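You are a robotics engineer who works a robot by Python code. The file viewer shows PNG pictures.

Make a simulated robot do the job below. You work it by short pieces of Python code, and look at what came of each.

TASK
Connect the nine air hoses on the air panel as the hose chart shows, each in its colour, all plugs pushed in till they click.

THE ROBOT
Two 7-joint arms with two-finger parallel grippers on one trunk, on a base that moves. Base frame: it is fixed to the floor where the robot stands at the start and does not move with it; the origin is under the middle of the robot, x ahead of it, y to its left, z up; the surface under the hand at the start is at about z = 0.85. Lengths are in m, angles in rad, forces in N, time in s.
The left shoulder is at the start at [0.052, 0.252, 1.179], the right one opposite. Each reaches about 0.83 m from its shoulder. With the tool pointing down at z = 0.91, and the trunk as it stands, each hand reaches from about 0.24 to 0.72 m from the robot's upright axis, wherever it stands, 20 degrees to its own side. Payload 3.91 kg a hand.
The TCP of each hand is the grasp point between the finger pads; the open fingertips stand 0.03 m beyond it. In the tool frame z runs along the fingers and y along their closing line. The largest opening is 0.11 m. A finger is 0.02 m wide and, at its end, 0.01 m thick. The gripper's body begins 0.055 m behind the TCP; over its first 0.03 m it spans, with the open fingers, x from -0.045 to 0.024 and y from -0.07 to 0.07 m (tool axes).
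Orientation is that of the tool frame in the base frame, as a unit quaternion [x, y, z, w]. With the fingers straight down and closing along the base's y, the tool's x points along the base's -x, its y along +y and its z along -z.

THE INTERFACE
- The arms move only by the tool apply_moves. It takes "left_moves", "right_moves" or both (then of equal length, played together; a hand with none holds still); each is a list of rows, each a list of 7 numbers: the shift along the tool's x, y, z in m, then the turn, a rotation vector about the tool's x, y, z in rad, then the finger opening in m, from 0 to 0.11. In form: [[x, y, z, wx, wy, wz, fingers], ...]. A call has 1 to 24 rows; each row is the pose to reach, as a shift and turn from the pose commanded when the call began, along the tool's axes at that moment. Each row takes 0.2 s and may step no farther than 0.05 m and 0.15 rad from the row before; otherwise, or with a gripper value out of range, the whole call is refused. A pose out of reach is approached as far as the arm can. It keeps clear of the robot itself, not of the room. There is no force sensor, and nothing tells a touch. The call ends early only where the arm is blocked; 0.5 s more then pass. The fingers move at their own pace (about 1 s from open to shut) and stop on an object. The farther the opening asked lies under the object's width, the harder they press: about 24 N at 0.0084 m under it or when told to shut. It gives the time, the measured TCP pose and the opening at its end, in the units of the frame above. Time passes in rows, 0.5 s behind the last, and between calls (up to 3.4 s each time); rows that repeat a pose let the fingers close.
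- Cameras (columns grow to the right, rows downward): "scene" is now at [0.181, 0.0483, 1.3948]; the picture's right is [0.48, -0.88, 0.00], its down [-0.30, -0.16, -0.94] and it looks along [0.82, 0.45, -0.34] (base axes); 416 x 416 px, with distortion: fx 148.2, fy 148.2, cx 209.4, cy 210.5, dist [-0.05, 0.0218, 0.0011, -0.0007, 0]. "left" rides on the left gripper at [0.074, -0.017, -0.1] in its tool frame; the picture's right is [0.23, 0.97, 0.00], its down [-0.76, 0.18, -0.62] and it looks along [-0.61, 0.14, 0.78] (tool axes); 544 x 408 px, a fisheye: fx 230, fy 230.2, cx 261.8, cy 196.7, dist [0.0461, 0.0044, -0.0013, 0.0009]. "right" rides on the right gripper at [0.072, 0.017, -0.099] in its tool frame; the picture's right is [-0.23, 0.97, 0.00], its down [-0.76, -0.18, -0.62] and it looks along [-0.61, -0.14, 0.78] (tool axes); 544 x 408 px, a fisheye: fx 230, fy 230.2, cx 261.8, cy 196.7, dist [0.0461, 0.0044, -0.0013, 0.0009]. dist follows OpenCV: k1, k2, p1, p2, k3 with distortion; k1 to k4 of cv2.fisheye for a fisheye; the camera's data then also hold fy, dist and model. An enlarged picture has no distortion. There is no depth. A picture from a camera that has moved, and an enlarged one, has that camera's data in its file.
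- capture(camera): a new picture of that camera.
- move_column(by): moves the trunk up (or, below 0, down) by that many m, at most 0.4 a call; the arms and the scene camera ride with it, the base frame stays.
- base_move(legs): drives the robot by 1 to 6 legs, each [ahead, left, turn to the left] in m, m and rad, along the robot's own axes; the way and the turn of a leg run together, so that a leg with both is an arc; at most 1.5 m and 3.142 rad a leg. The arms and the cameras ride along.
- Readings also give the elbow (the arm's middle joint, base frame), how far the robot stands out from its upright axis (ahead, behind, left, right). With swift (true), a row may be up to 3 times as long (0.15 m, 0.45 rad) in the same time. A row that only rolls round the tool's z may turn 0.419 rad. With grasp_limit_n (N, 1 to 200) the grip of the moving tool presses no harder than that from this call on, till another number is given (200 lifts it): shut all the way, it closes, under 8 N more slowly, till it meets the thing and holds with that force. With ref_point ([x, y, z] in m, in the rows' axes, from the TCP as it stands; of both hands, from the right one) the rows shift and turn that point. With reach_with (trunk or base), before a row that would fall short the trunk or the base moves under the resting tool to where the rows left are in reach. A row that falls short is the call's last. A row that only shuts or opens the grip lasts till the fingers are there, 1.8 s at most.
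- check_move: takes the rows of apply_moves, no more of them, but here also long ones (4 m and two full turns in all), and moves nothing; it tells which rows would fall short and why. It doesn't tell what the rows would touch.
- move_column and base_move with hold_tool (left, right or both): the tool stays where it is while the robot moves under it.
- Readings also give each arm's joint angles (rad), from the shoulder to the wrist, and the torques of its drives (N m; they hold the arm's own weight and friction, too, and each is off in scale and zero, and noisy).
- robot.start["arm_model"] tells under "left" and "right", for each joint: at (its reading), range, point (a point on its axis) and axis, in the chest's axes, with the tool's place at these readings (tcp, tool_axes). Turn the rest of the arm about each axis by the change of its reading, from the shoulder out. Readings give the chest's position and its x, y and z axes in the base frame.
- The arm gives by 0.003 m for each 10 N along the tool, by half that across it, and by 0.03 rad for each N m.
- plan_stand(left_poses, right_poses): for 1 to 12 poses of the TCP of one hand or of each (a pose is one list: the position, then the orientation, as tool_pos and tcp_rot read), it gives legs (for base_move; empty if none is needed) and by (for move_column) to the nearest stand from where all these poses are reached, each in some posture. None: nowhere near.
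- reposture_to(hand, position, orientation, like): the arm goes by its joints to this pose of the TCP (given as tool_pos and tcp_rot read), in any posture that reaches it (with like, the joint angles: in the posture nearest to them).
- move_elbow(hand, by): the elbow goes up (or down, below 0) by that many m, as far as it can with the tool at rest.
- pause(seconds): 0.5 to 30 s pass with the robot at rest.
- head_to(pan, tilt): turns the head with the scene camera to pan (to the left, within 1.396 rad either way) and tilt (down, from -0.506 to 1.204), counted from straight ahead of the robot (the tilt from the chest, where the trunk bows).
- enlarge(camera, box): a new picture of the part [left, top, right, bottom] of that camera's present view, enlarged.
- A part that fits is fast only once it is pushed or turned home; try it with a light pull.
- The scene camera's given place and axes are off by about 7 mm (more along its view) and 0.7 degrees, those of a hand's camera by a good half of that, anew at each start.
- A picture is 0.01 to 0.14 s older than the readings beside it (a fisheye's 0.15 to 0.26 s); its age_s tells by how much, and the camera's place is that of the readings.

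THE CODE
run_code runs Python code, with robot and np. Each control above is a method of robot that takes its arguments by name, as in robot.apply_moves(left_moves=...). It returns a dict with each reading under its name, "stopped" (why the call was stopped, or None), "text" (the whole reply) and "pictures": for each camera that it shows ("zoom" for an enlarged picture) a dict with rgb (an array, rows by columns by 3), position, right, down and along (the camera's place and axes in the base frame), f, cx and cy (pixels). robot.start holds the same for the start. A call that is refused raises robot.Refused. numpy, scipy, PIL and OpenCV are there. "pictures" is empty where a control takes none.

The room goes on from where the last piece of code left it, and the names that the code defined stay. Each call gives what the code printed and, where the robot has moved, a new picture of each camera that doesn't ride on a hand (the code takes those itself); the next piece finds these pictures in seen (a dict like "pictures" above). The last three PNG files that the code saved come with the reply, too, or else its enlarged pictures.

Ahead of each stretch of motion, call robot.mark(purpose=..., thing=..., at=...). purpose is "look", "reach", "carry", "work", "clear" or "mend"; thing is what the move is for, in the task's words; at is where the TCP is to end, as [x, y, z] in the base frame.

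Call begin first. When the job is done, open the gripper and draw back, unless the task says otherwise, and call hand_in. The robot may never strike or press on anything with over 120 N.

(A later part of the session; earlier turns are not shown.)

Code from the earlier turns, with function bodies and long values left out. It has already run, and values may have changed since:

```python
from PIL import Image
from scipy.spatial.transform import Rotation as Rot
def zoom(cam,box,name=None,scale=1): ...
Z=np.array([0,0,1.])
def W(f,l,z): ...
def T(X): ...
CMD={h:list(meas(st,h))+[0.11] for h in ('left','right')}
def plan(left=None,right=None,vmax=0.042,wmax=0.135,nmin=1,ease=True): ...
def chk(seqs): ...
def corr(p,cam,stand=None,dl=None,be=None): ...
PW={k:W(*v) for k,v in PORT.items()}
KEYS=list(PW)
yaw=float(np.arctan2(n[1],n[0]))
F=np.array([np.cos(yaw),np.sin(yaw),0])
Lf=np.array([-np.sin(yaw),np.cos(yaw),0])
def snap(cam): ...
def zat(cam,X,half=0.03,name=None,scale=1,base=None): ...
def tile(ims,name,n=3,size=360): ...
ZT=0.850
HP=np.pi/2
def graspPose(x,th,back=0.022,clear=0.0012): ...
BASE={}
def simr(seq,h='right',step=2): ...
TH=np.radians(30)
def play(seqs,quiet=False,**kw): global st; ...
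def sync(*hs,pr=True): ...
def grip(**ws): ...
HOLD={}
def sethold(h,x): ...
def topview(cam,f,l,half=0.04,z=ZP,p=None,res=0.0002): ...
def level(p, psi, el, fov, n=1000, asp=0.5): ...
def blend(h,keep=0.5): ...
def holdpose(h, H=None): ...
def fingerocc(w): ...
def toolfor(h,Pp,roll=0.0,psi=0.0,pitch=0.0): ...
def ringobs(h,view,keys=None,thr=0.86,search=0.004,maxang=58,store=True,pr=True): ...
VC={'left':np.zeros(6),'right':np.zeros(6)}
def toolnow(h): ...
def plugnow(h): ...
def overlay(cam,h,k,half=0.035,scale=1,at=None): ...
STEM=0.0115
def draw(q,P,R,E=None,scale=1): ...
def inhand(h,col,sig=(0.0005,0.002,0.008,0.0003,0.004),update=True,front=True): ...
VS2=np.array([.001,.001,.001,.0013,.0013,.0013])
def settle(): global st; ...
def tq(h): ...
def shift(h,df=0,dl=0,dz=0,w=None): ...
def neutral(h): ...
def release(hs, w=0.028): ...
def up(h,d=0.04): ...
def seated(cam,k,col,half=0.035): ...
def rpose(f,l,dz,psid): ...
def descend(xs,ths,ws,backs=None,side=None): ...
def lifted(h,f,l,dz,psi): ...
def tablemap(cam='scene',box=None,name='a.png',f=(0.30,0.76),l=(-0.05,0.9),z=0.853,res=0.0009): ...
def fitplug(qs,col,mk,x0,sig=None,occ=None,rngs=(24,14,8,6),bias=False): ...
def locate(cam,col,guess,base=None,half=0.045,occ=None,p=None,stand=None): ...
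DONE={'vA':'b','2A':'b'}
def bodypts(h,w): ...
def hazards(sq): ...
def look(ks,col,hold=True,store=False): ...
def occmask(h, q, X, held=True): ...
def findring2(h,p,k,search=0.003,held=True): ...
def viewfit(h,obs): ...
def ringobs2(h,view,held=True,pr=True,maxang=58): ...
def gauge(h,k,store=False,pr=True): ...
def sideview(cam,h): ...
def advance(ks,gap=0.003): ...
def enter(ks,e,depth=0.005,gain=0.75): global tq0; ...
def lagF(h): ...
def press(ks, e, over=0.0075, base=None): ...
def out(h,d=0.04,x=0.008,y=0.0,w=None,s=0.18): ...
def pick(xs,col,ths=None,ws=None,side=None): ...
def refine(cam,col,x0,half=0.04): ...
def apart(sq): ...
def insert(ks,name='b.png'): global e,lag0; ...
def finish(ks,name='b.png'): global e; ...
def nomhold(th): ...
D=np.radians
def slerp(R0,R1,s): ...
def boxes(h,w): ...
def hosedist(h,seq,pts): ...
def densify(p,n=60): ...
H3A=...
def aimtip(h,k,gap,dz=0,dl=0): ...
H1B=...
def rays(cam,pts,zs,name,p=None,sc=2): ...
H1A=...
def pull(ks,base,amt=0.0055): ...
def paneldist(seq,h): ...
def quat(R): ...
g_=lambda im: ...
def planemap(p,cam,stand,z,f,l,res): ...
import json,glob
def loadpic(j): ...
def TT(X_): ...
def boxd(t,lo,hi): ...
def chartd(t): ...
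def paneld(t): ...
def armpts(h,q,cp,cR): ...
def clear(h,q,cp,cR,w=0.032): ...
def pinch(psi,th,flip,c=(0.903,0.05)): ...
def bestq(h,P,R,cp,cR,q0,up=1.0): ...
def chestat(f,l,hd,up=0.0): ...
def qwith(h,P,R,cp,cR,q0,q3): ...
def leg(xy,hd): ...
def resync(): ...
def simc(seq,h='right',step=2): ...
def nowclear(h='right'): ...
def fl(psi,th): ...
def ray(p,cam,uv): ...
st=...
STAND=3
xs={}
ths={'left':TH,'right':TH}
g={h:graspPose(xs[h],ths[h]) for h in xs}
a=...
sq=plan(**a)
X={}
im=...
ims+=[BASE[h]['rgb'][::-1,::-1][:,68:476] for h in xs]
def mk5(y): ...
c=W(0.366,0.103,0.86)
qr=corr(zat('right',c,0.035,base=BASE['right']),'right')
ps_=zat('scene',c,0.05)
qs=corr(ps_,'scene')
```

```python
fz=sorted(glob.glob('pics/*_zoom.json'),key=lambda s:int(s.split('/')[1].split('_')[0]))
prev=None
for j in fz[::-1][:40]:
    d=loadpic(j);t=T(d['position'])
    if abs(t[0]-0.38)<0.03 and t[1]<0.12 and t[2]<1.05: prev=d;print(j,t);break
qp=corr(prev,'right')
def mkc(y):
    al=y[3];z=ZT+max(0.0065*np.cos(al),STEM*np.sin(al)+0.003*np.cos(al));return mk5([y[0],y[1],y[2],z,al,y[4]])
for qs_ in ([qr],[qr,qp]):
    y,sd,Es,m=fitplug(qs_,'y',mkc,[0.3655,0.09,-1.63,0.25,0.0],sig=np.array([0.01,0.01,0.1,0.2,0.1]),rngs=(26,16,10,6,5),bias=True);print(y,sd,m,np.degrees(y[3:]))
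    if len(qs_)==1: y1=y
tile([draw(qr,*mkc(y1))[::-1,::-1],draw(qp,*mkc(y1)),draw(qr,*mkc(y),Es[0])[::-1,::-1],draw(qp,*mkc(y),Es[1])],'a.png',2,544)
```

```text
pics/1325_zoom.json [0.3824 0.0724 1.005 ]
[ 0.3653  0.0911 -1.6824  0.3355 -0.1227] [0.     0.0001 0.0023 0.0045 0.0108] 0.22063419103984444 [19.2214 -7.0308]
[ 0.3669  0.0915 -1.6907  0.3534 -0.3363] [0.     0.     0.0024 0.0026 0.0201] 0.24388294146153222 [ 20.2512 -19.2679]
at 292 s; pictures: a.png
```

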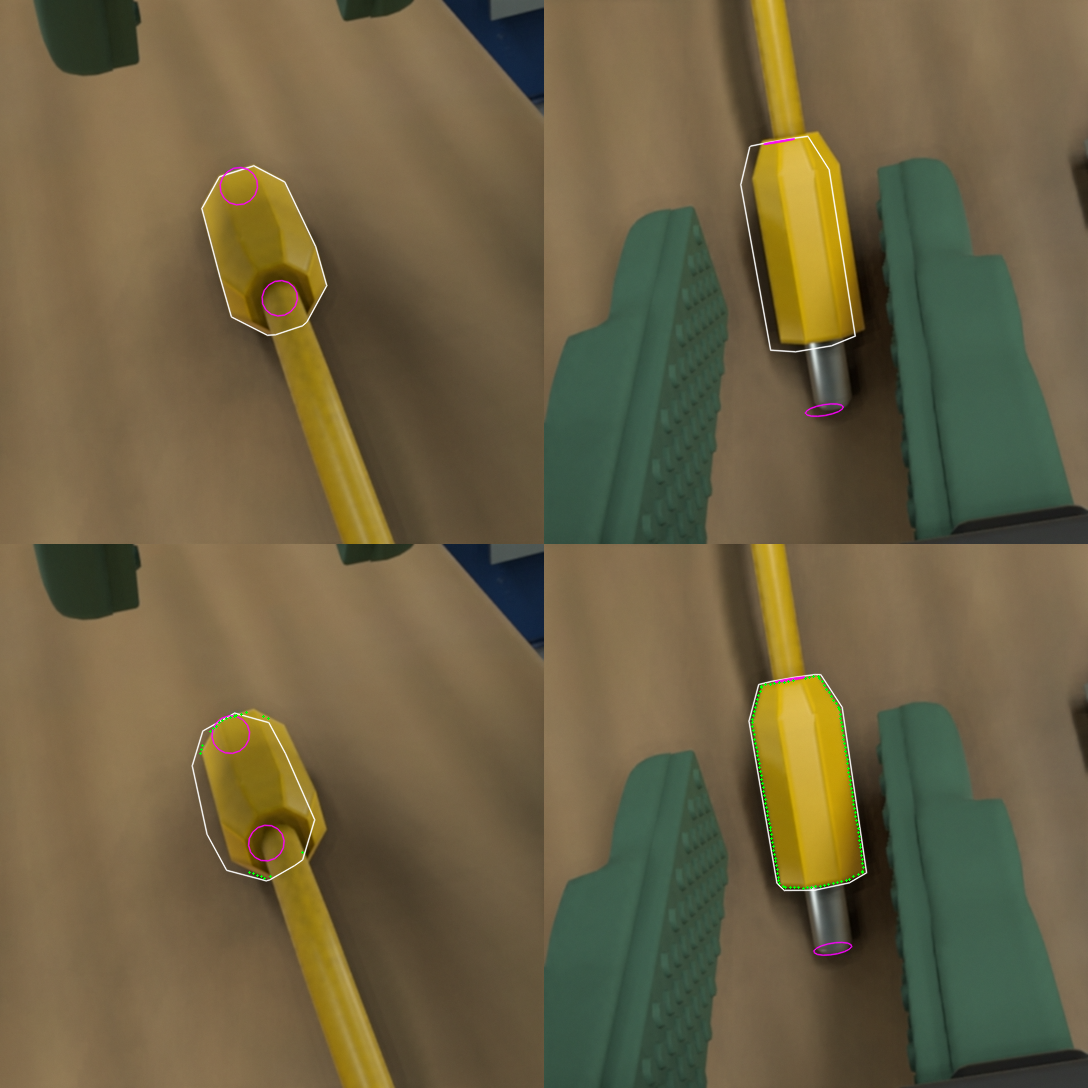

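```python
yR=y1.copy();yR[4]=0;Pp,Rp=mkc(yR)
HOLD['right']=np.array([-0.0133,0.0342,D(29),0,0]);t,Rh=holdpose('right');Rr=Rp@Rh.T;Pr=Pp-Rr@t
Pl,Rl=graspPose(X['left'],TH,back=0.0225,clear=0.0013)
for h in X: blend(h)
sq=plan(left=[(Pl+Z*0.016,Rl,0.024),(Pl,Rl,0.024)],right=[(Pr+Z*0.018,Rr,0.024,0.62),(Pr,Rr,0.024,1)],vmax=0.02);r=chk(sq);hazards(sq);simc(sq['right'],step=2);print(T(Rr[:,2]))
if 'every row' in r['text']:
    robot.mark(purpose='reach',thing='both plugs of the last yellow hose',at=Pl.tolist())
    play(sq,quiet=True);grip(left=0.0,right=0.0);settle();sync()
    print(st['left_width'],st['right_width'],T(CMD['left'][0]-Pl)*1000,T(CMD['right'][0]-Pr)*1000)
    sethold('left',X['left']);ims=[inhand('left','y')]
    P,R=CMD['right'][:2];t=R.T@(Pp-P);d=R.T@Rp[:,0];HOLD['right']=np.array([t[0],t[2],np.arctan2(d[2],-d[0])]);print(HOLD['right'],t[1])
    ims+=[inhand('right','y',update=False),inhand('right','y',sig=(0.001,0.003,0.08,0.0003,0.004),update=False,front=False)]
    tile(ims,'a.png',3,520)
```

```text
6 rows: every row is in reach
left maxF 0.456@0 minz 0.851@5 plug 0.222@4 vB chart 0.390@5 rows 6
right maxF 0.430@0 minz 0.857@5 plug 0.247@5 sB chart 0.034@5 rows 6
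0 [0.368 0.116 0.925] [ 1.15  0.96 -1.45  2.21 -2.18  1.92 -0.3 ] 0.0 [ 0.243 -0.077  1.137] {'chart': 38, 'panel': 278, 'wall': 510, 'table': 43}
2 [0.367 0.11  0.911] [ 1.1   1.09 -1.39  2.21 -2.12  1.66 -0.37] 0.0 [ 0.209 -0.101  1.15 ] {'chart': 31, 'panel': 279, 'wall': 511, 'table': 29}
4 [0.367 0.11  0.894] [ 1.06  1.12 -1.39  2.18 -2.12  1.55 -0.4 ] 0.0 [ 0.2   -0.106  1.149] {'chart': 22, 'panel': 279, 'wall': 511, 'table': 13}
5 [0.367 0.11  0.888] [ 1.05  1.11 -1.39  2.17 -2.13  1.54 -0.4 ] 0.0 [ 0.2   -0.105  1.147] {'chart': 19, 'panel': 279, 'wall': 511, 'table': 7}
[-0.0189 -0.1688 -0.9855]
left cam-tcp [0.399  0.6373 0.8834] vs aim mm [-0.   1.7  1.1] mrad [ 0.8 -0.6 -1. ] | vs true [0.3 1.1 1.4] [ 1.   0.6 -4.1]
right cam-tcp [0.3676 0.1083 0.8861] vs aim mm [ 0.1 -1.5 -2. ] mrad [ 2.4 -2.9  3.9] | vs true [-0.2 -3.5 -1. ] [ 2.  -2.6  3.6]
0.012 0.0119 [-0.0485  1.7184  1.1227] [ 0.1103 -1.526  -1.9684]
left hold [-0.01    0.0369  0.5244]
Traceback (most recent call last):
  File "code57", line 20, in <lambda>
    occ=(lambda X,q,c,n: fo(X,q,c,n) or (X-t0)@R0[:,0]<-0.008) if front else fo
                         ~~^^^^^^^^^
  File "code50", line 15, in occ
    _,d=ray(q,*(c+k*n));Y=o+d*(np.linalg.norm(X-o)+(0.001 if k==0 else 0.0))
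        ~~~^^^^^^^^^^^^
  File "code165", line 2, in ray
    q=corr(p,cam);r=least_squares(lambda v:proj(q,q['position']+camR(q)@np.array([v[0],v[1],1.0]))-np.array(uv),[(uv[0]-q['cx'])/q['f'],(uv[1]-q['cy'])/q['f']]).x
  File "code23", line 7, in corr
    dl=DEL[cam] if dl is None else dl
       ~~~^^^^^
KeyError: np.float64(297.1275335335865)
at 295 s; pictures: scene, 1372_zoom.png
```

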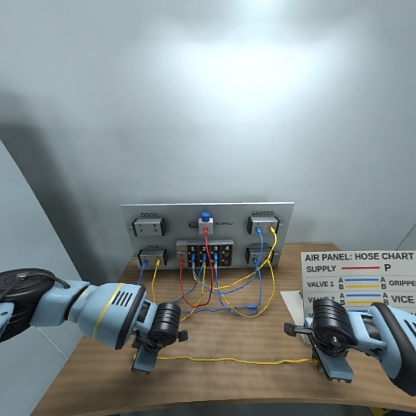

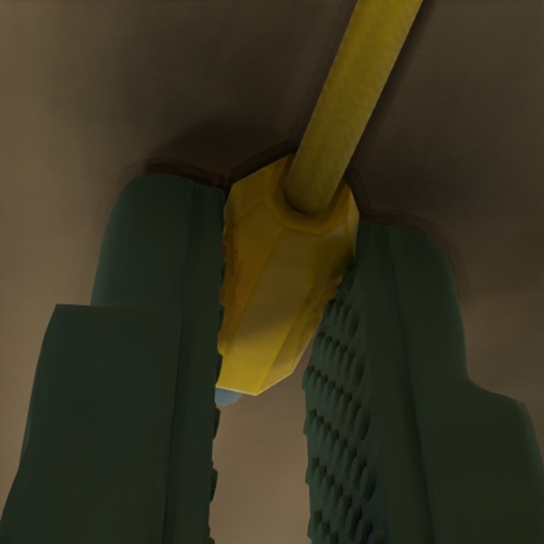

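```python
import linecache,re
defs={}
for k in sorted([k for k in linecache.cache if re.fullmatch(r'code\d+',k)],key=lambda s:int(s[4:])):
    src=''.join(linecache.cache[k][2])
    for n_ in re.findall(r'^def (\w+)\(',src,re.M): defs.setdefault(n_,[]).append(k)
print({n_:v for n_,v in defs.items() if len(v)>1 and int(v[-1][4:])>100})
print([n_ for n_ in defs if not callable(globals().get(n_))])
src=''.join(linecache.cache[defs['ray'][-2]][2]);i0=src.index('def ray(');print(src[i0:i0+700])
```

```text
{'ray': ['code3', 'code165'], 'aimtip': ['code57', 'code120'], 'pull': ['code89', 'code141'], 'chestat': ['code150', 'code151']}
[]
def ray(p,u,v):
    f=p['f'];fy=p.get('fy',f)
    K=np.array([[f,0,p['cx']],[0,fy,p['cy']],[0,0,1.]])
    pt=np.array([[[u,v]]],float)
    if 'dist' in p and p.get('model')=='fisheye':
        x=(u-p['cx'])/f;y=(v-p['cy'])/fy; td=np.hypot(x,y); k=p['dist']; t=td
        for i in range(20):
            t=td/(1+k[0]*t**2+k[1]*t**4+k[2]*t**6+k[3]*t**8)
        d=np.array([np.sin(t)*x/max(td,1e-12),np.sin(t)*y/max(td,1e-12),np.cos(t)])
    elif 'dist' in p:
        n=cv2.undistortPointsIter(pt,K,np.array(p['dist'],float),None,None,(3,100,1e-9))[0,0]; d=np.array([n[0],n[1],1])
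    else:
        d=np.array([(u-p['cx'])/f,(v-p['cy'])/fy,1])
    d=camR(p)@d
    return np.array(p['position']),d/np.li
at 295 s; pictures: none, as the robot has not moved
```

```python
rayc=ray
i1=src.index('\ndef ',i0+5) if '\ndef ' in src[i0+5:] else len(src)
blk=[];
for ln in src[i0:].split('\n'):
    if blk and ln and not ln.startswith(' '): break
    blk.append(ln)
exec('\n'.join(blk),globals())
ims=[inhand('left','y')]
Pp,Rp=mkc(yR);P,R=CMD['right'][:2];t=R.T@(Pp-P);d=R.T@Rp[:,0];HOLD['right']=np.array([t[0],t[2],np.arctan2(d[2],-d[0])]);print(HOLD['right'],t[1])
ims+=[inhand('right','y',update=False),inhand('right','y',sig=(0.001,0.003,0.08,0.0003,0.004),update=False,front=False),inhand('left','y',sig=(0.001,0.003,0.08,0.0003,0.004),update=False,front=False)]
tile(ims,'a.png',2,544)
```

```text
left hold [-0.0106  0.0366  0.5243 -0.0005  0.    ] n 21 med 0.18 tip shift (plug axes, mm) [ 0.36 -0.47  0.56]
[-0.0122  0.032   0.5035] -0.00042502017013848535
right hold [-0.0103  0.0332  0.5034  0.0001  0.    ] n 17 med 0.3 tip shift (plug axes, mm) [-1.05  0.09 -2.03]
right hold [-0.0105  0.0336  0.5277  0.0001 -0.0006] n 52 med 0.62 tip shift (plug axes, mm) [-0.7   0.08 -2.53]
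left hold [-0.0127  0.0399  0.5102  0.     -0.0155] n 47 med 0.2 tip shift (plug axes, mm) [ 3.49  0.32 -1.64]
at 295 s; pictures: a.png
```

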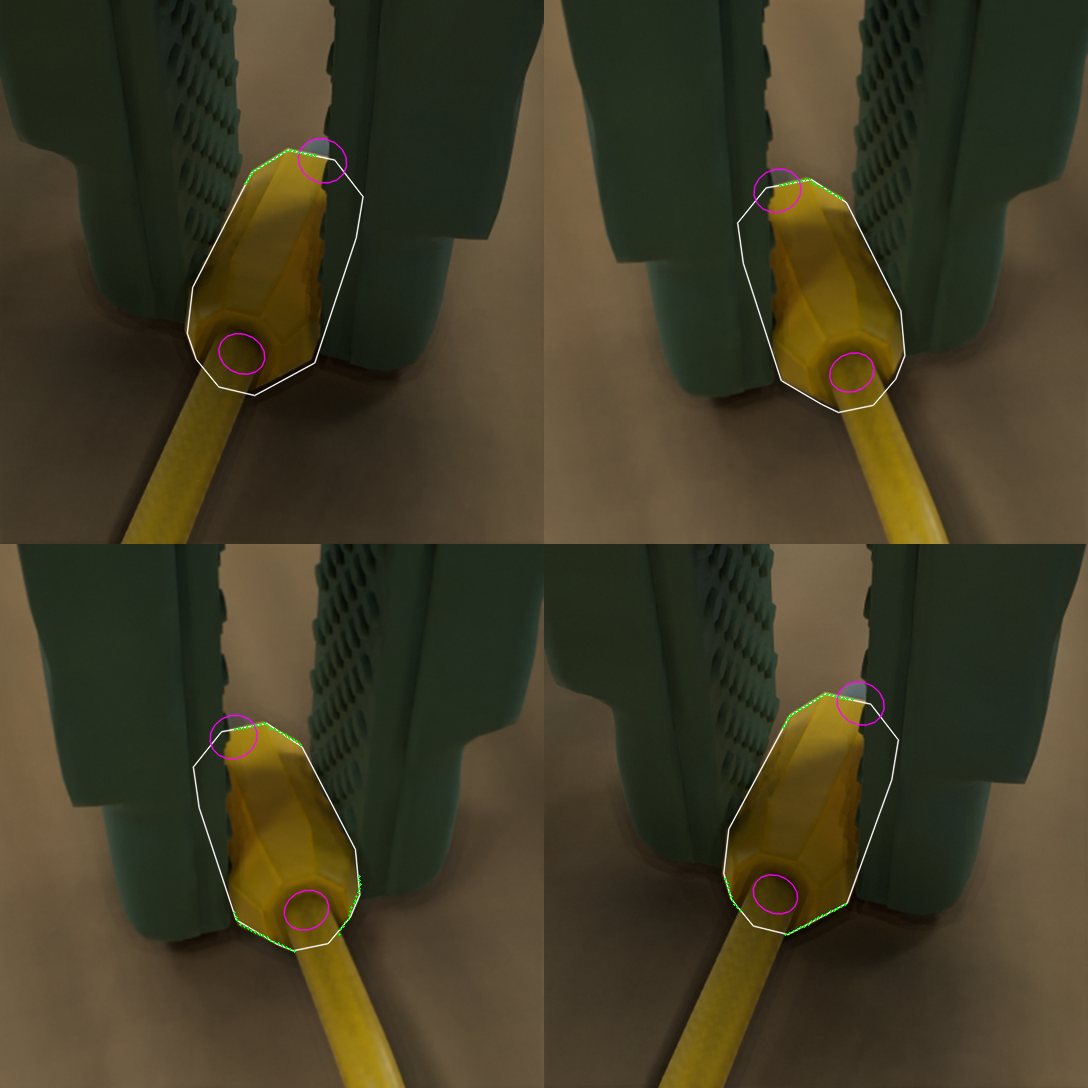

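```python
HOLD['right']=np.array([-0.011,0.0343,0.52,0.0001,0]);inhand('right','y')
for h in X: blend(h,0.3)
tL=toolfor('left',PW['dB']-F*0.028,D(-5));tR=toolfor('right',PW['4B']-F*0.028,D(0))
a={'left':[(CMD['left'][0]+W(0.0,-0.002,0.03),CMD['left'][1],0,0.08),(W(0.445,0.635,1.05),slerp(CMD['left'][1],tL[1],0.5),0,0.42),(W(0.56,0.645,1.14),slerp(CMD['left'][1],tL[1],0.97),0,0.72),(tL[0],tL[1],0,1)],
   'right':[(CMD['right'][0]+W(0.0,0.012,0.03),CMD['right'][1],0,0.08),(W(0.435,0.255,1.04),slerp(CMD['right'][1],tR[1],0.5),0,0.42),(W(0.55,0.335,1.075),slerp(CMD['right'][1],tR[1],0.97),0,0.68),(tR[0]+W(-0.012,0.0,0.055),tR[1],0,0.86),(tR[0],tR[1],0,1)]}
sq=plan(**a);chk(sq);hazards(sq);apart(sq);simc(sq['right'],step=4);simr(sq['left'],'left',5)
HR=densify([W(0.68,0.438,1.123),W(0.63,0.432,1.11),W(0.575,0.42,1.05),W(0.54,0.42,0.98),W(0.51,0.44,0.93),W(0.505,0.48,0.915),W(0.56,0.54,0.92),W(0.68,0.55,0.951)])
for nm,H_ in (('1A',H1A),('1B',H1B),('red',HR),('3A',H3A)): print(nm,hosedist('right',sq['right'][12:],H_))
```

```text
right hold [-0.011   0.0343  0.5198 -0.0001  0.0001] n 18 med 0.37 tip shift (plug axes, mm) [-0.03 -0.15 -0.01]
29 rows: every row is in reach
left maxF 0.678@28 minz 0.859@0 plug 0.159@28 vB chart 0.391@1 rows 29
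right maxF 0.679@28 minz 0.863@0 plug 0.025@28 3B chart 0.042@0 rows 29
hands apart 0.122 wrists 0.279
hose chord max 0.51
0 [0.367 0.113 0.894] [ 1.09  1.11 -1.42  2.19 -2.12  1.54 -0.39] 0.0 [ 0.203 -0.105  1.151] {'chart': 28, 'panel': 280, 'wall': 512, 'table': 13}
4 [0.371 0.135 0.935] [ 1.16  1.08 -1.39  2.27 -2.08  1.66 -0.41] 0.0 [ 0.219 -0.099  1.157] {'chart': 48, 'panel': 282, 'wall': 514, 'table': 53}
8 [0.395 0.191 0.994] [ 1.32  0.89 -1.39  2.32 -2.05  1.82 -0.58] 0.0 [ 0.277 -0.062  1.164] {'chart': 88, 'panel': 258, 'wall': 490, 'table': 111}
12 [0.439 0.26  1.043] [ 1.48  0.67 -1.41  2.24 -2.05  1.87 -0.89] 0.0 [ 0.336 -0.005  1.186] {'chart': 137, 'panel': 225, 'wall': 457, 'table': 160}
16 [0.514 0.321 1.071] [ 1.6   0.52 -1.46  2.02 -2.13  1.69 -1.45] 0.0 [0.367 0.036 1.215] {'chart': 144, 'panel': 167, 'wall': 399, 'table': 189}
20 [0.603 0.341 1.052] [ 1.6   0.43 -1.5   1.7  -2.18  1.44 -1.86] 0.0 [0.378 0.063 1.213] {'chart': 121, 'panel': 81, 'wall': 313, 'table': 171}
24 [0.649 0.342 0.996] [ 1.53  0.36 -1.54  1.45 -2.23  1.27 -1.98] 0.0 [0.383 0.087 1.187] {'chart': 93, 'panel': 35, 'wall': 267, 'table': 115}
28 [0.656 0.342 0.957] [ 1.47  0.33 -1.57  1.38 -2.27  1.2  -1.99] 0.0 [0.381 0.096 1.169] {'chart': 84, 'panel': 29, 'wall': 261, 'table': 76}
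[0.399 0.636 0.89 ] [ 1.53  0.52 -1.99  2.   -1.97  1.71  0.01] 0.0 [0.381 0.823 1.18 ] 
[0.403 0.634 0.945] [ 1.65  0.56 -1.96  2.14 -1.95  1.76 -0.11] 0.0 [0.383 0.833 1.215] 
[0.431 0.635 1.024] [ 1.85  0.66 -1.92  2.29 -1.97  1.72 -0.53] 0.0 [0.369 0.861 1.275] 
[0.494 0.639 1.104] [ 2.03  0.82 -1.84  2.25 -1.96  1.5  -1.23] 0.0 [0.329 0.906 1.317] 
[0.577 0.646 1.142] [ 2.05  0.87 -1.79  1.98 -1.84  1.24 -1.88] 0.0 [0.318 0.918 1.319] 
[0.632 0.65  1.148] [ 2.02  0.79 -1.78  1.74 -1.79  1.18 -2.06] 0.0 [0.336 0.897 1.317] 
[0.654 0.651 1.148] [ 2.    0.75 -1.77  1.65 -1.76  1.16 -2.13] 0.0 [0.345 0.887 1.316] 
1A [(97, 3), (82, 3), (71, 3), (65, 4), (57, 4), (57, 4), (57, 4), (58, 4), (61, 0), (48, 0), (41, 0), (38, 0), (36, 0), (35, 0), (32, 0), (30, 0), (26, 5)]
1B [(117, 3), (108, 3), (101, 3), (95, 4), (89, 4), (88, 4), (84, 4), (78, 4), (74, 4), (76, 4), (66, 0), (58, 0), (52, 0), (47, 0), (43, 0), (40, 0), (37, 0)]
red [(158, 0), (146, 0), (130, 0), (110, 3), (90, 1), (73, 1), (63, 1), (58, 1), (37, 0), (24, 0), (21, 0), (21, 0), (20, 0), (20, 0), (19, 0), (19, 0), (20, 0)]
3A [(185, 3), (178, 3), (162, 3), (147, 3), (131, 3), (117, 3), (105, 3), (87, 3), (66, 3), (46, 3), (35, 3), (31, 1), (28, 1), (28, 1), (28, 1), (28, 1), (28, 1)]
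at 295 s; pictures: scene, 1378_zoom.png
```

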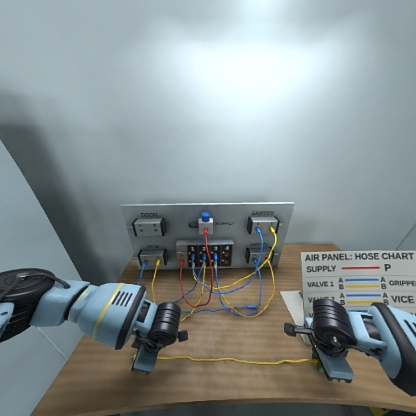

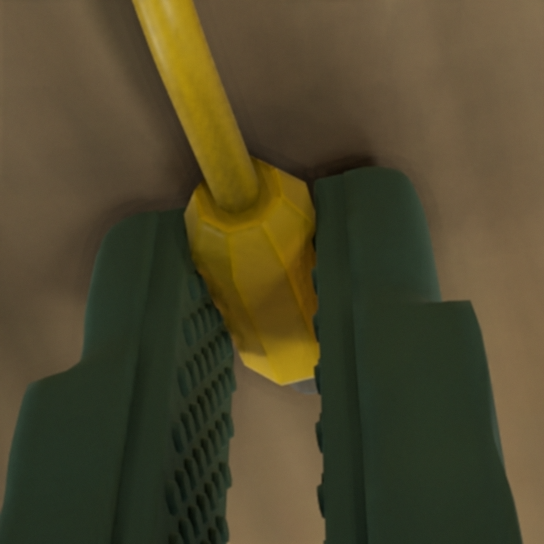

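```python
robot.mark(purpose='carry',thing='yellow hose to VALVE 4 B and DOOR B',at=tR[0].tolist())
play(sq);settle();sync();ks={'left':'dB','right':'4B'};look(ks,'y')
ims=[overlay(h,h,k,0.025) for h,k in ks.items()]
try: ims+=[sideview('left','right')]
except Exception as ex: print(ex)
tile(ims,'b.png',3,500)
p=snap('scene');zoom('scene',[95,180,325,350],'c.png',2)
```

```text
t 301.5 stopped: None
left tcp [0.655  0.6534 1.1471] w 0.012 elbow [0.345 0.889 1.318] q [ 2.01  0.76 -1.79  1.65 -1.77  1.15 -2.12] 
right tcp [0.6574 0.343  0.9593] w 0.0119 elbow [0.385 0.096 1.19 ] q [ 1.55  0.33 -1.69  1.38 -2.2   1.14 -1.93] {'elbow': np.float64(0.192), 'fore': np.float64(0.145), 'hand': np.float64(0.233)}
left cam-tcp [0.6548 0.6535 1.1462] vs aim mm [ 0.5  2.6 -1.9] mrad [ 3.9 -2.9  6.2] | vs true [ 0.6  2.5 -1.6] [ 4.2 -2.8  4.9]
right cam-tcp [0.6563 0.3404 0.9583] vs aim mm [ 0.8 -1.8  1. ] mrad [ 1.4 -0.1 -3.8] | vs true [ 0.4 -2.6  1.1] [ 2.  -0.8 -2.7]
left hold [-0.0106  0.0366  0.5243 -0.0003  0.    ] n 20 med 0.16 tip shift (plug axes, mm) [ 0.03  0.15 -0.03]
left lv80 dA 0.96/0.45(0.0,-0.1)
left dB tip-port mm [-15.34   2.85  -0.82] face gap 26.84 dir [1.    0.006 0.003] n 1 viewcorr [-0.5  1.   0.1 -0.3 -0.2  0.1]
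right hold [-0.0111  0.0342  0.5197  0.      0.0001] n 18 med 0.21 tip shift (plug axes, mm) [0.06 0.07 0.1 ]
right rv81 
right 4B tip-port mm [-15.65  -1.83   1.11] face gap 27.15 dir [ 1.    -0.004  0.   ] n 0 viewcorr [0. 0. 0. 0. 0. 0.]
view axis [-0.0027 -0.7433 -0.669 ] down axis [ 0.0027  0.669  -0.7433]
at 302 s; pictures: scene, a.png, b.png, c.png
```

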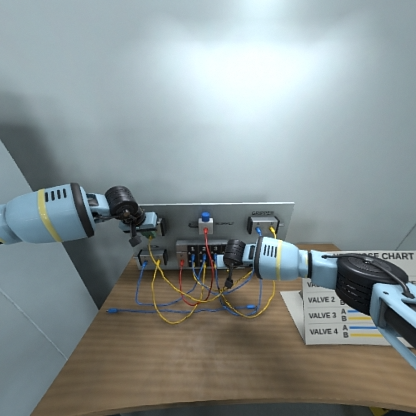

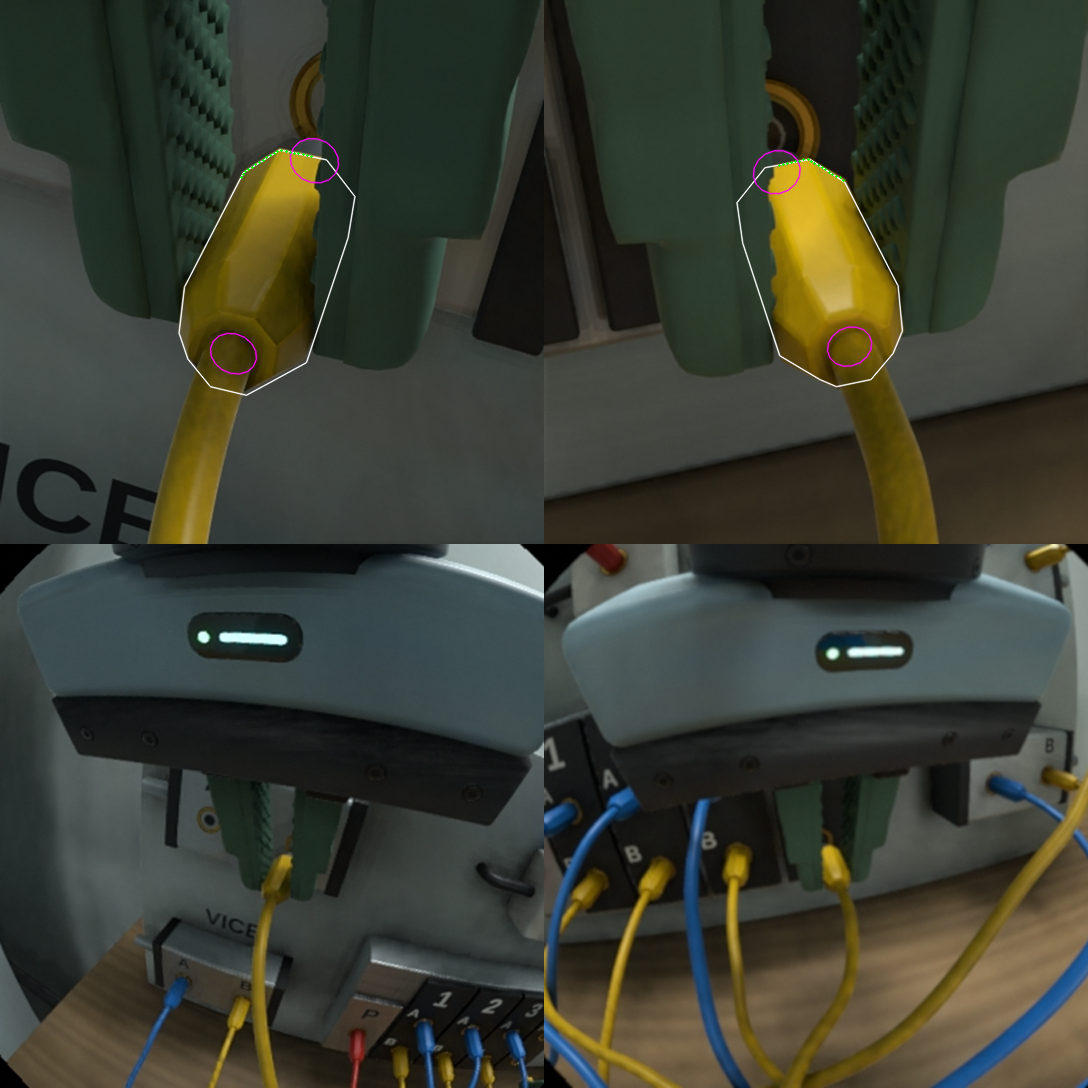

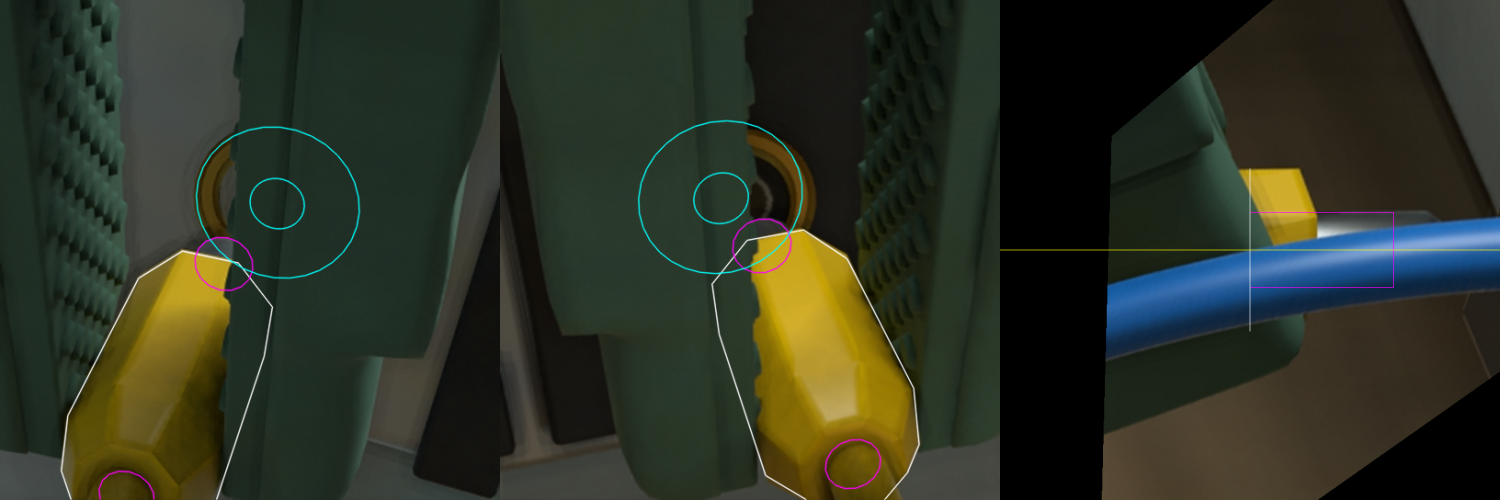

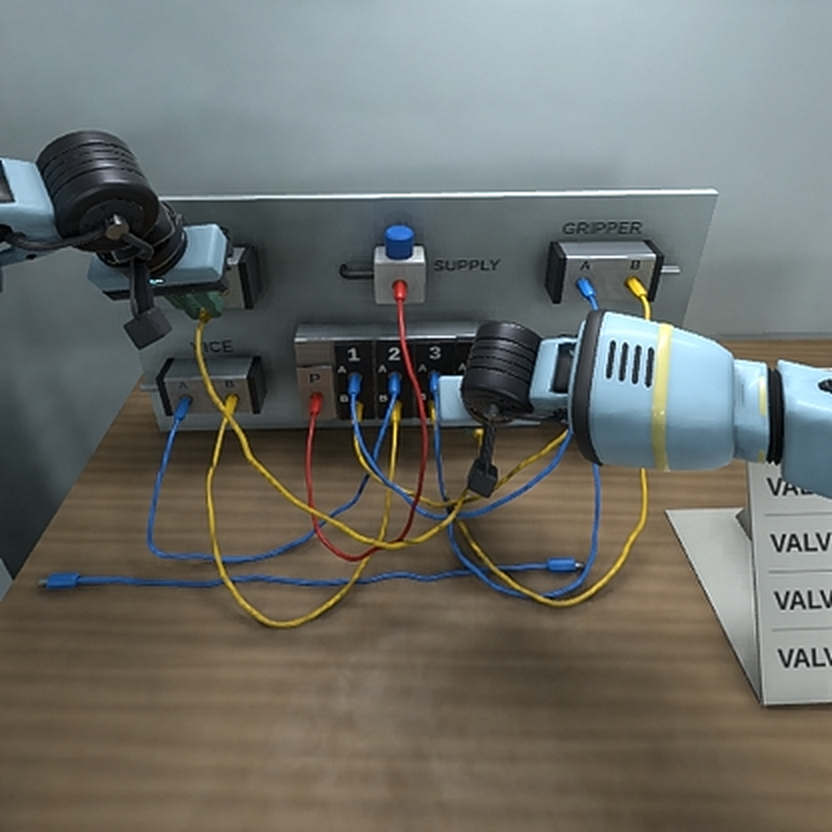

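```python
p=zat('left',PW['4B']+W(-0.012,0.015,0.015),0.05,base=BASE['left']);Image.fromarray(g_(p['rgb'])[::-1,::-1]).resize((900,900),Image.LANCZOS).save('a.png')
```

```text
at 302 s; pictures: a.png
```

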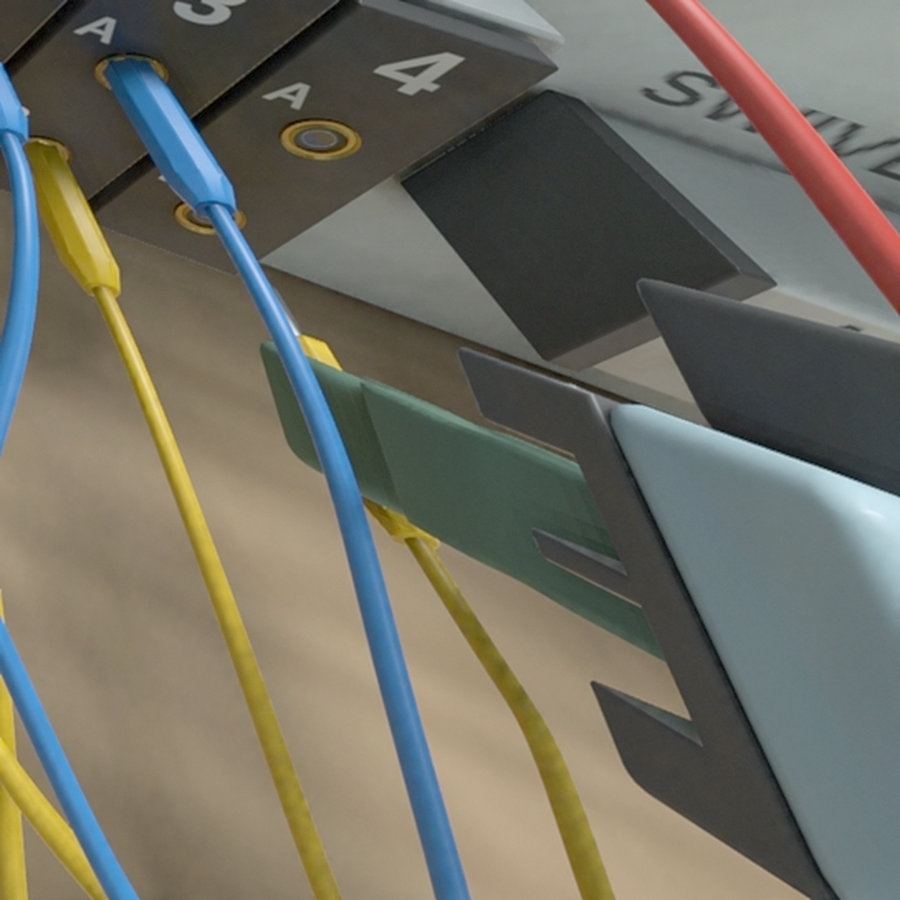

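```python
def ringobs2(h,view,held=True,pr=True,maxang=66):
    b=BASE[h];VC[h]=np.zeros(6);q=corr(b,h);zs={}
    for k in KEYS:
        if k in DONE: continue
        v=PW[k]-q['position'];ang=np.degrees(np.arccos(v@q['along']/np.linalg.norm(v)))
        if ang>maxang or np.linalg.norm(v)>0.46: continue
        a=np.linspace(0,2*np.pi,24,endpoint=False);X=PW[k]+0.0075*(np.outer(np.cos(a),Lf)+np.outer(np.sin(a),Z))
        if occmask(h,q,X,held).mean()>0.92: continue
        p=zat(h,PW[k],0.018,base=b)
        if p is not None: zs[k]=p
    for it,search in enumerate((0.0035,0.002,0.0015)):
        out=[]
        for k,p in zs.items():
            r=findring2(h,p,k,search,held)
            if r and r[1]>(0.88 if r[3]>0.5 else 0.92): out.append(dict(cam=h,stand=STAND,view=view,p={a:c for a,c in p.items() if a!='rgb'},k=k,uv=r[0],sc=r[1],fr=r[3],w=1/max(r[3],0.3),d=T(r[2]-PW[k])[1:]*1000))
        if out or it==0: viewfit(h,out)
    if pr: print(h,view,' '.join('%s %.2f/%.2f(%.1f,%.1f)'%(o['k'],o['sc'],o['fr'],*o['d']) for o in out))
    return out
for h,k in ks.items(): gauge(h,k)
ims=[overlay(h,h,k,0.025) for h,k in ks.items()]+[sideview('left','right'),overlay('left','right','4A',0.03,at=PW['4B']+W(-0.012,0,0.015))]
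tile(ims,'b.png',2,600);print(VS2)
```

```text
left lv82 dA 0.96/0.45(0.0,-0.1)
left dB tip-port mm [-15.34   2.85  -0.82] face gap 26.84 dir [1.    0.006 0.003] n 1 viewcorr [-0.5  1.   0.1 -0.3 -0.2  0.1]
right rv83 4B 0.98/0.18(-0.2,-0.3)
right 4B tip-port mm [-15.14  -0.66   1.91] face gap 26.64 dir [ 1.    -0.004  0.   ] n 1 viewcorr [ 1.3  0.7 -0.  -0.2  0.3  0. ]
view axis [-0.0024 -0.743  -0.6693] down axis [ 0.0027  0.6693 -0.743 ]
[0.001  0.001  0.001  0.0013 0.0013 0.0013]
at 302 s; pictures: b.png
```

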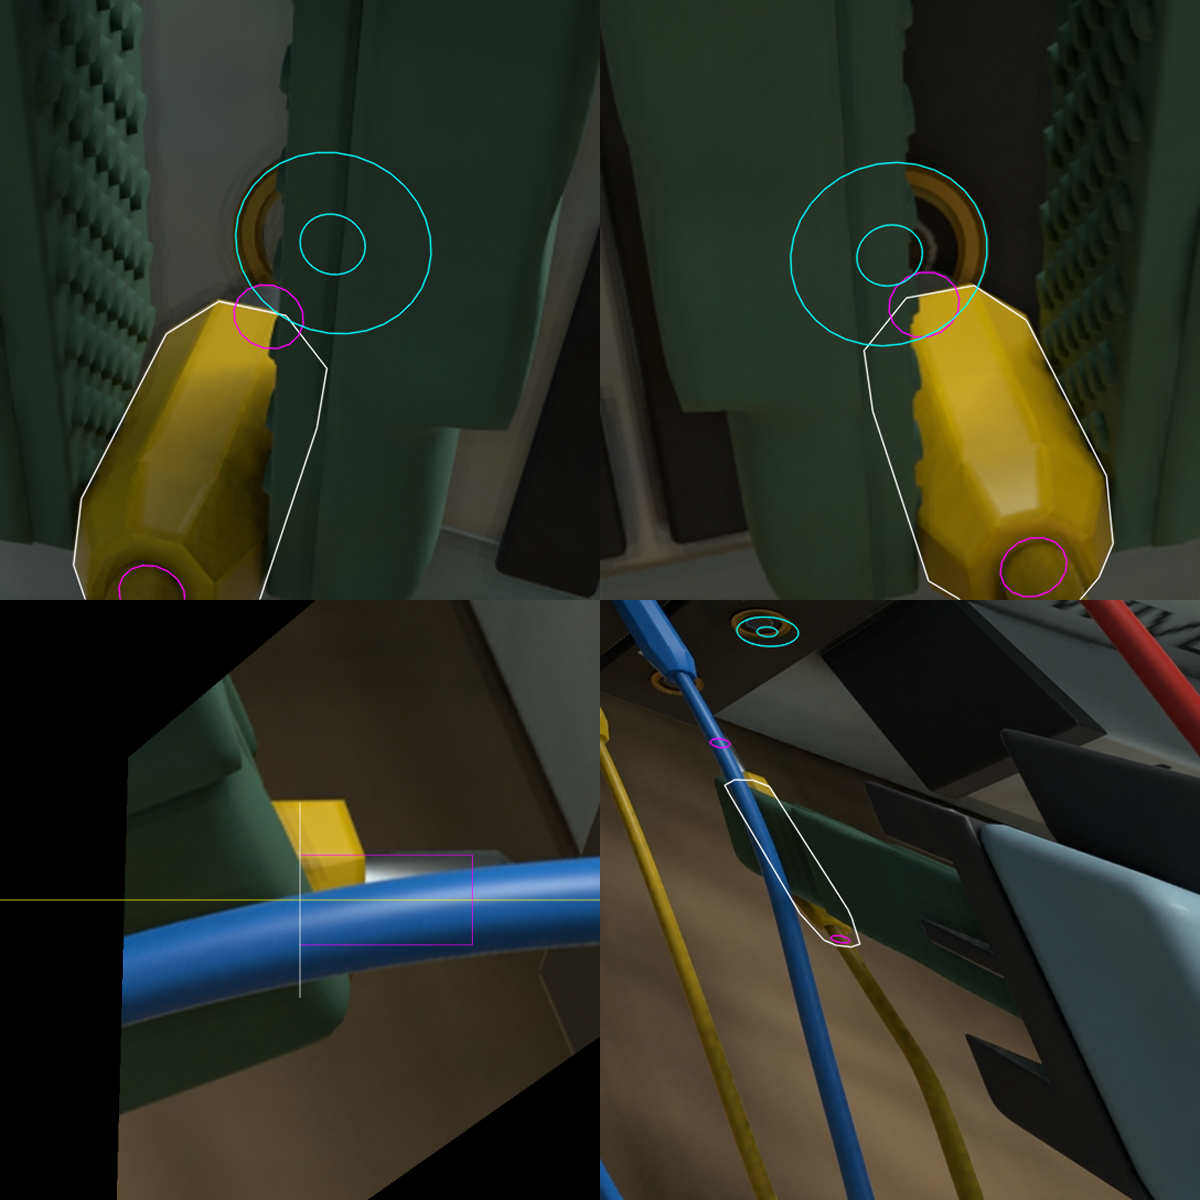

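```python
r=chk(plan(left=[shift('left',0.04)],right=[shift('right',0.04)],vmax=0.01))
e=advance(ks);lag0={h:lagF(h) for h in ks}
ims=[overlay(h,h,k,0.022) for h,k in ks.items()]+[overlay('left','right','4B',0.02,at=PW['4B']+W(-0.008,0,0.005)),overlay('left','right','4A',0.02,at=PW['4A'])]
tile(ims,'b.png',2,600)
```

```text
5 rows: every row is in reach
left lv84 4A 0.90/1.00(0.2,0.3) dA 0.96/1.00(0.0,-0.1) dB 0.97/0.18(0.1,-0.2)
left dB tip-port mm [-3.95 -0.71  1.14] face gap 15.45 dir [1.    0.004 0.002] n 3 viewcorr [-0.2  0.6 -0.5  0.1 -0.4  2.5]
right rv85 
right 4B tip-port mm [-2.48 -1.12 -0.4 ] face gap 13.98 dir [ 1.    -0.003  0.001] n 0 viewcorr [0. 0. 0. 0. 0. 0.]
at 304 s; pictures: scene, b.png
```

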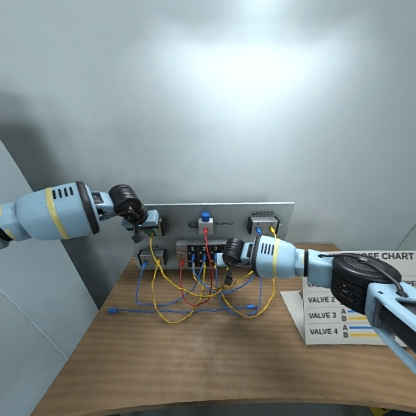

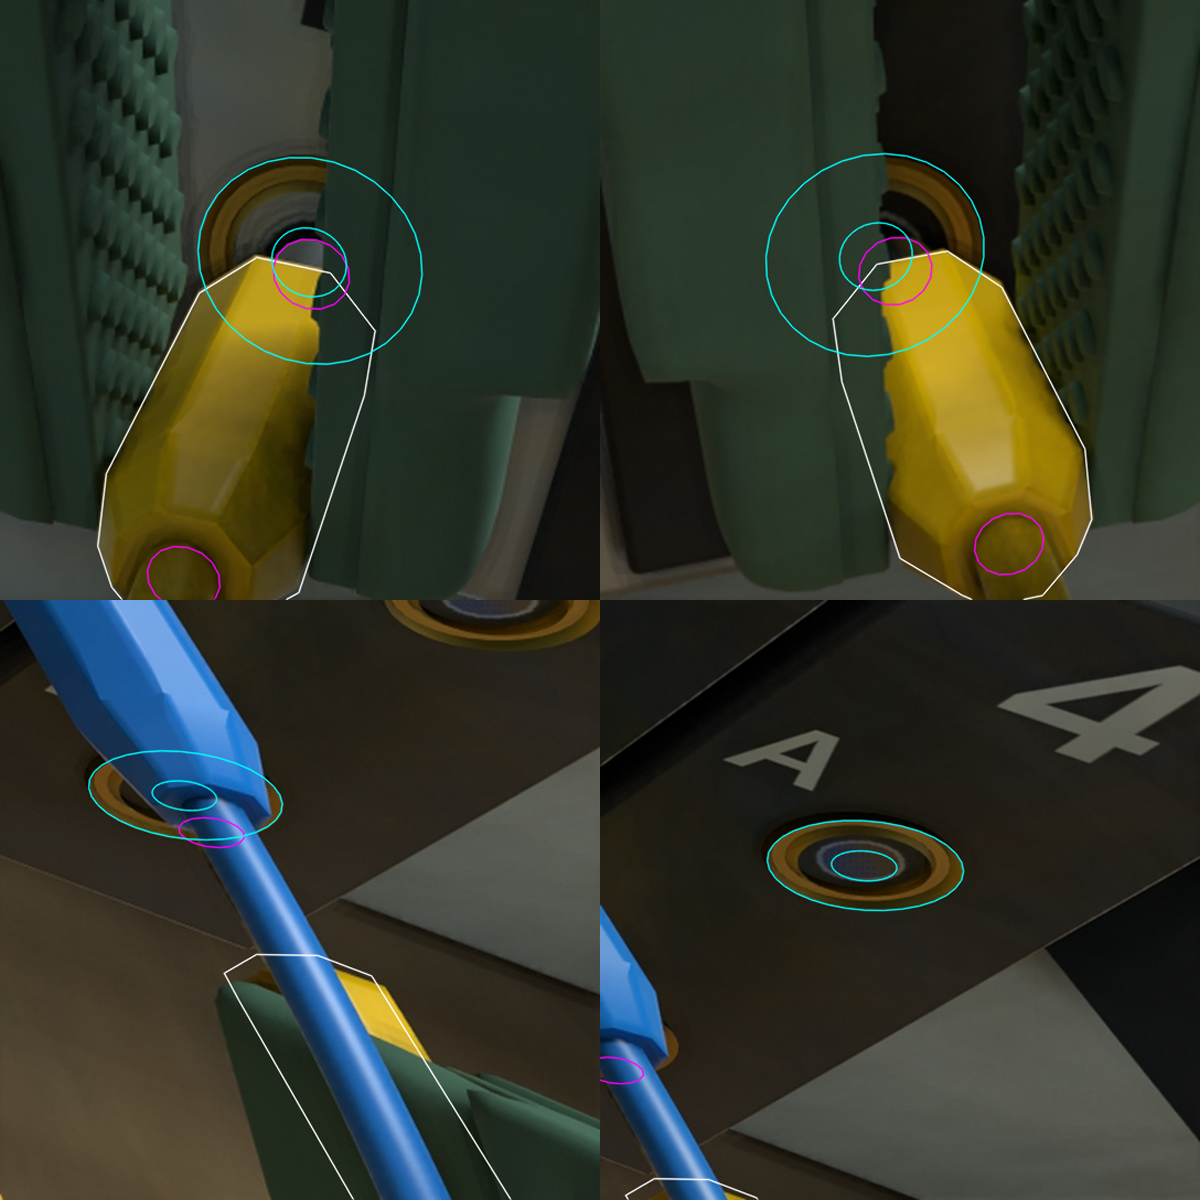

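```python
e['right']=np.array([-0.003,-0.0011,0.0])
e=enter(ks,e)
ims=[overlay(h,h,k,0.022) for h,k in ks.items()]+[overlay('left','right','4B',0.02,at=PW['4B']+W(-0.008,0,0.005))]
tile(ims,'b.png',3,500)
```

```text
left dB tip-port mm [ 2.75 -0.19 -0.05] face gap 8.75 dir [ 1.     0.005 -0.005] n 2 viewcorr [ 0.3  1.5 -0.1 -0.1 -0.1  2.2]
right 4B tip-port mm [ 4.71  0.46 -2.49] face gap 6.79 dir [ 1.    -0.004 -0.004] n 0 viewcorr [0. 0. 0. 0. 0. 0.]
force {'left': array([ 3.9, -1. ,  1.5]), 'right': array([4.9, 1.3, 0.8])}
at 305 s; pictures: scene, b.png
```

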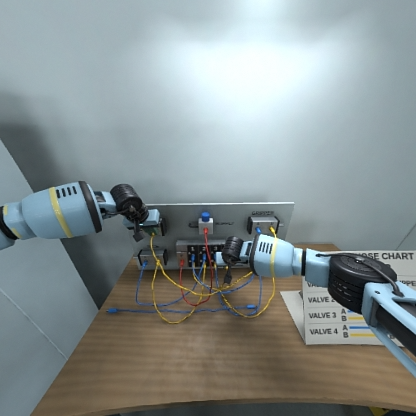

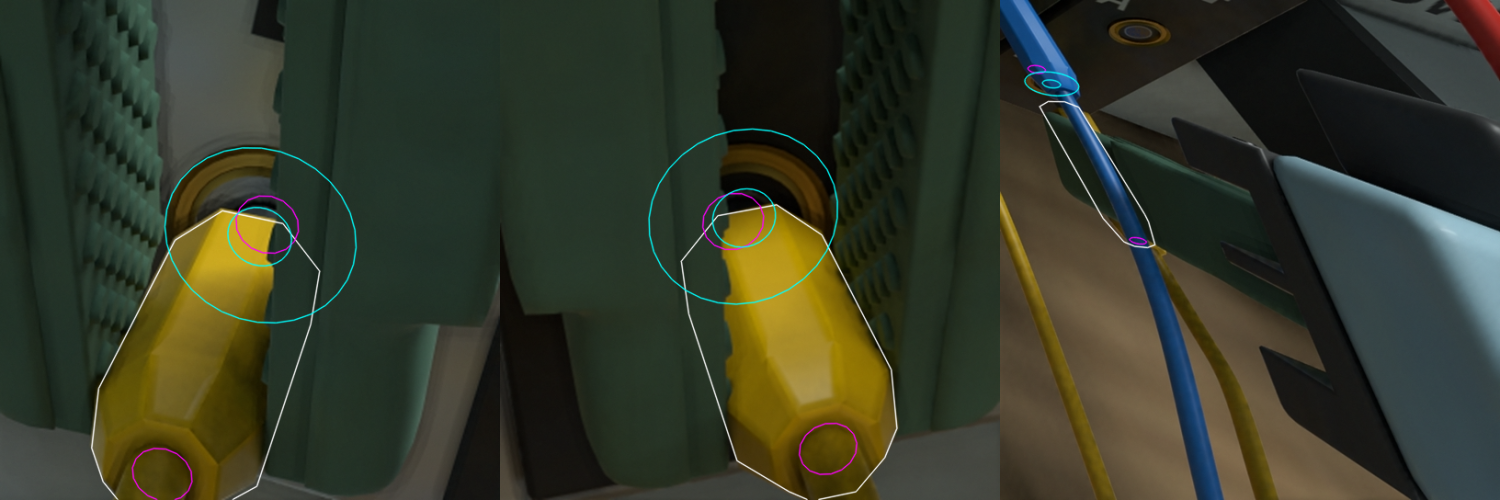

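```python
e['right']=np.array([0.0038,0,0]);e=press(ks,e,0.009,lag0)
ims=[overlay(h,h,k,0.02) for h,k in ks.items()]+[overlay('left','right','4B',0.012,at=PW['4B']+W(-0.006,0,0.003))]
tile(ims,'b.png',3,500);homeim=ims
```

```text
Traceback (most recent call last):
  File "code89", line 14, in press
    out={h:gauge(h,k,pr=False) for h,k in ks.items()};print('force',{h:tq(h) for h in ks},'lag mm',{h:round((lagF(h)-base[h])*1000,1) for h in ks});return out
           ~~~~~^^^^^^^^^^^^^^
  File "code87", line 58, in gauge
    NV[0]+=1;o=ringobs2(h,h[0]+'v%d'%NV[0],pr=pr)
               ~~~~~~~~^^^^^^^^^^^^^^^^^^^^^^^^^^
  File "code180", line 14, in ringobs2
    r=findring2(h,p,k,search,held)
  File "code87", line 29, in findring2
    if min(sc[i-1:i+2,j].min(),sc[i,j-1:j+2].min())<0: return None
           ~~~~~~~~~~~~~~~~~^^
ValueError: zero-size array to reduction operation minimum which has no identity
at 307 s; pictures: scene, 1434_zoom.png, 1435_zoom.png, 1436_zoom.png
```

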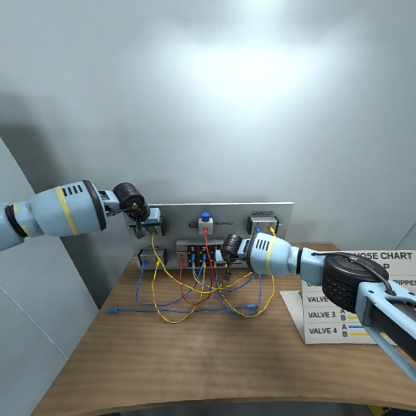

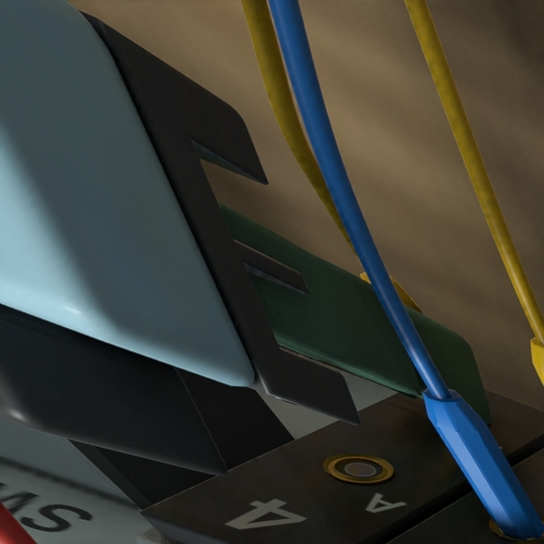

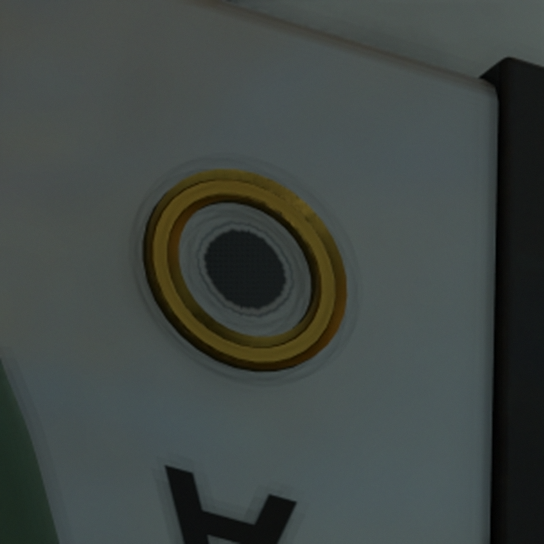

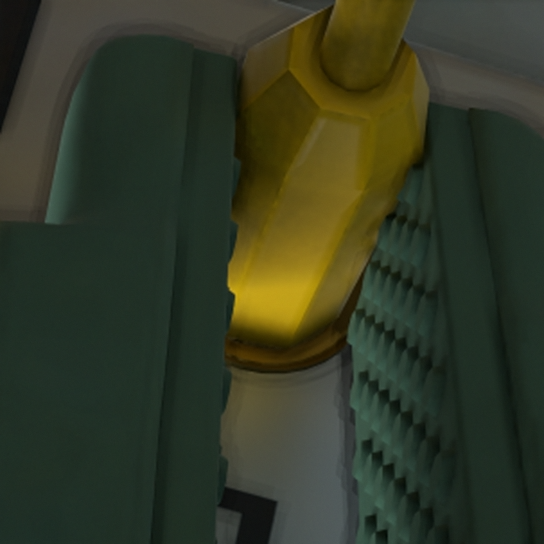

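```python
_fr2=findring2
def findring2(*a,**k):
    try: return _fr2(*a,**k)
    except ValueError: return None
e={h:gauge(h,k) for h,k in ks.items()};print('force',{h:tq(h) for h in ks},'lag mm',{h:round((lagF(h)-lag0[h])*1000,1) for h in ks})
ims=[overlay(h,h,k,0.02) for h,k in ks.items()]+[overlay('left','right','4B',0.012,at=PW['4B']+W(-0.006,0,0.003))]
tile(ims,'b.png',3,500);homeim=ims
```

```text
left lv89 dA 0.96/1.00(-0.0,0.0)
left dB tip-port mm [13.27  0.42 -0.64] face gap -1.77 dir [ 1.     0.007 -0.012] n 1 viewcorr [ 0.8  0.9 -0.2 -0.2  0.2  0.1]
right rv90 
right 4B tip-port mm [12.65  0.49 -0.44] face gap -1.15 dir [ 1.    -0.004 -0.015] n 0 viewcorr [0. 0. 0. 0. 0. 0.]
force {'left': array([12.6, -2.2,  3.5]), 'right': array([20.9,  5.7, -0.3])} lag mm {'left': np.float64(6.6), 'right': np.float64(8.5)}
at 307 s; pictures: b.png
```

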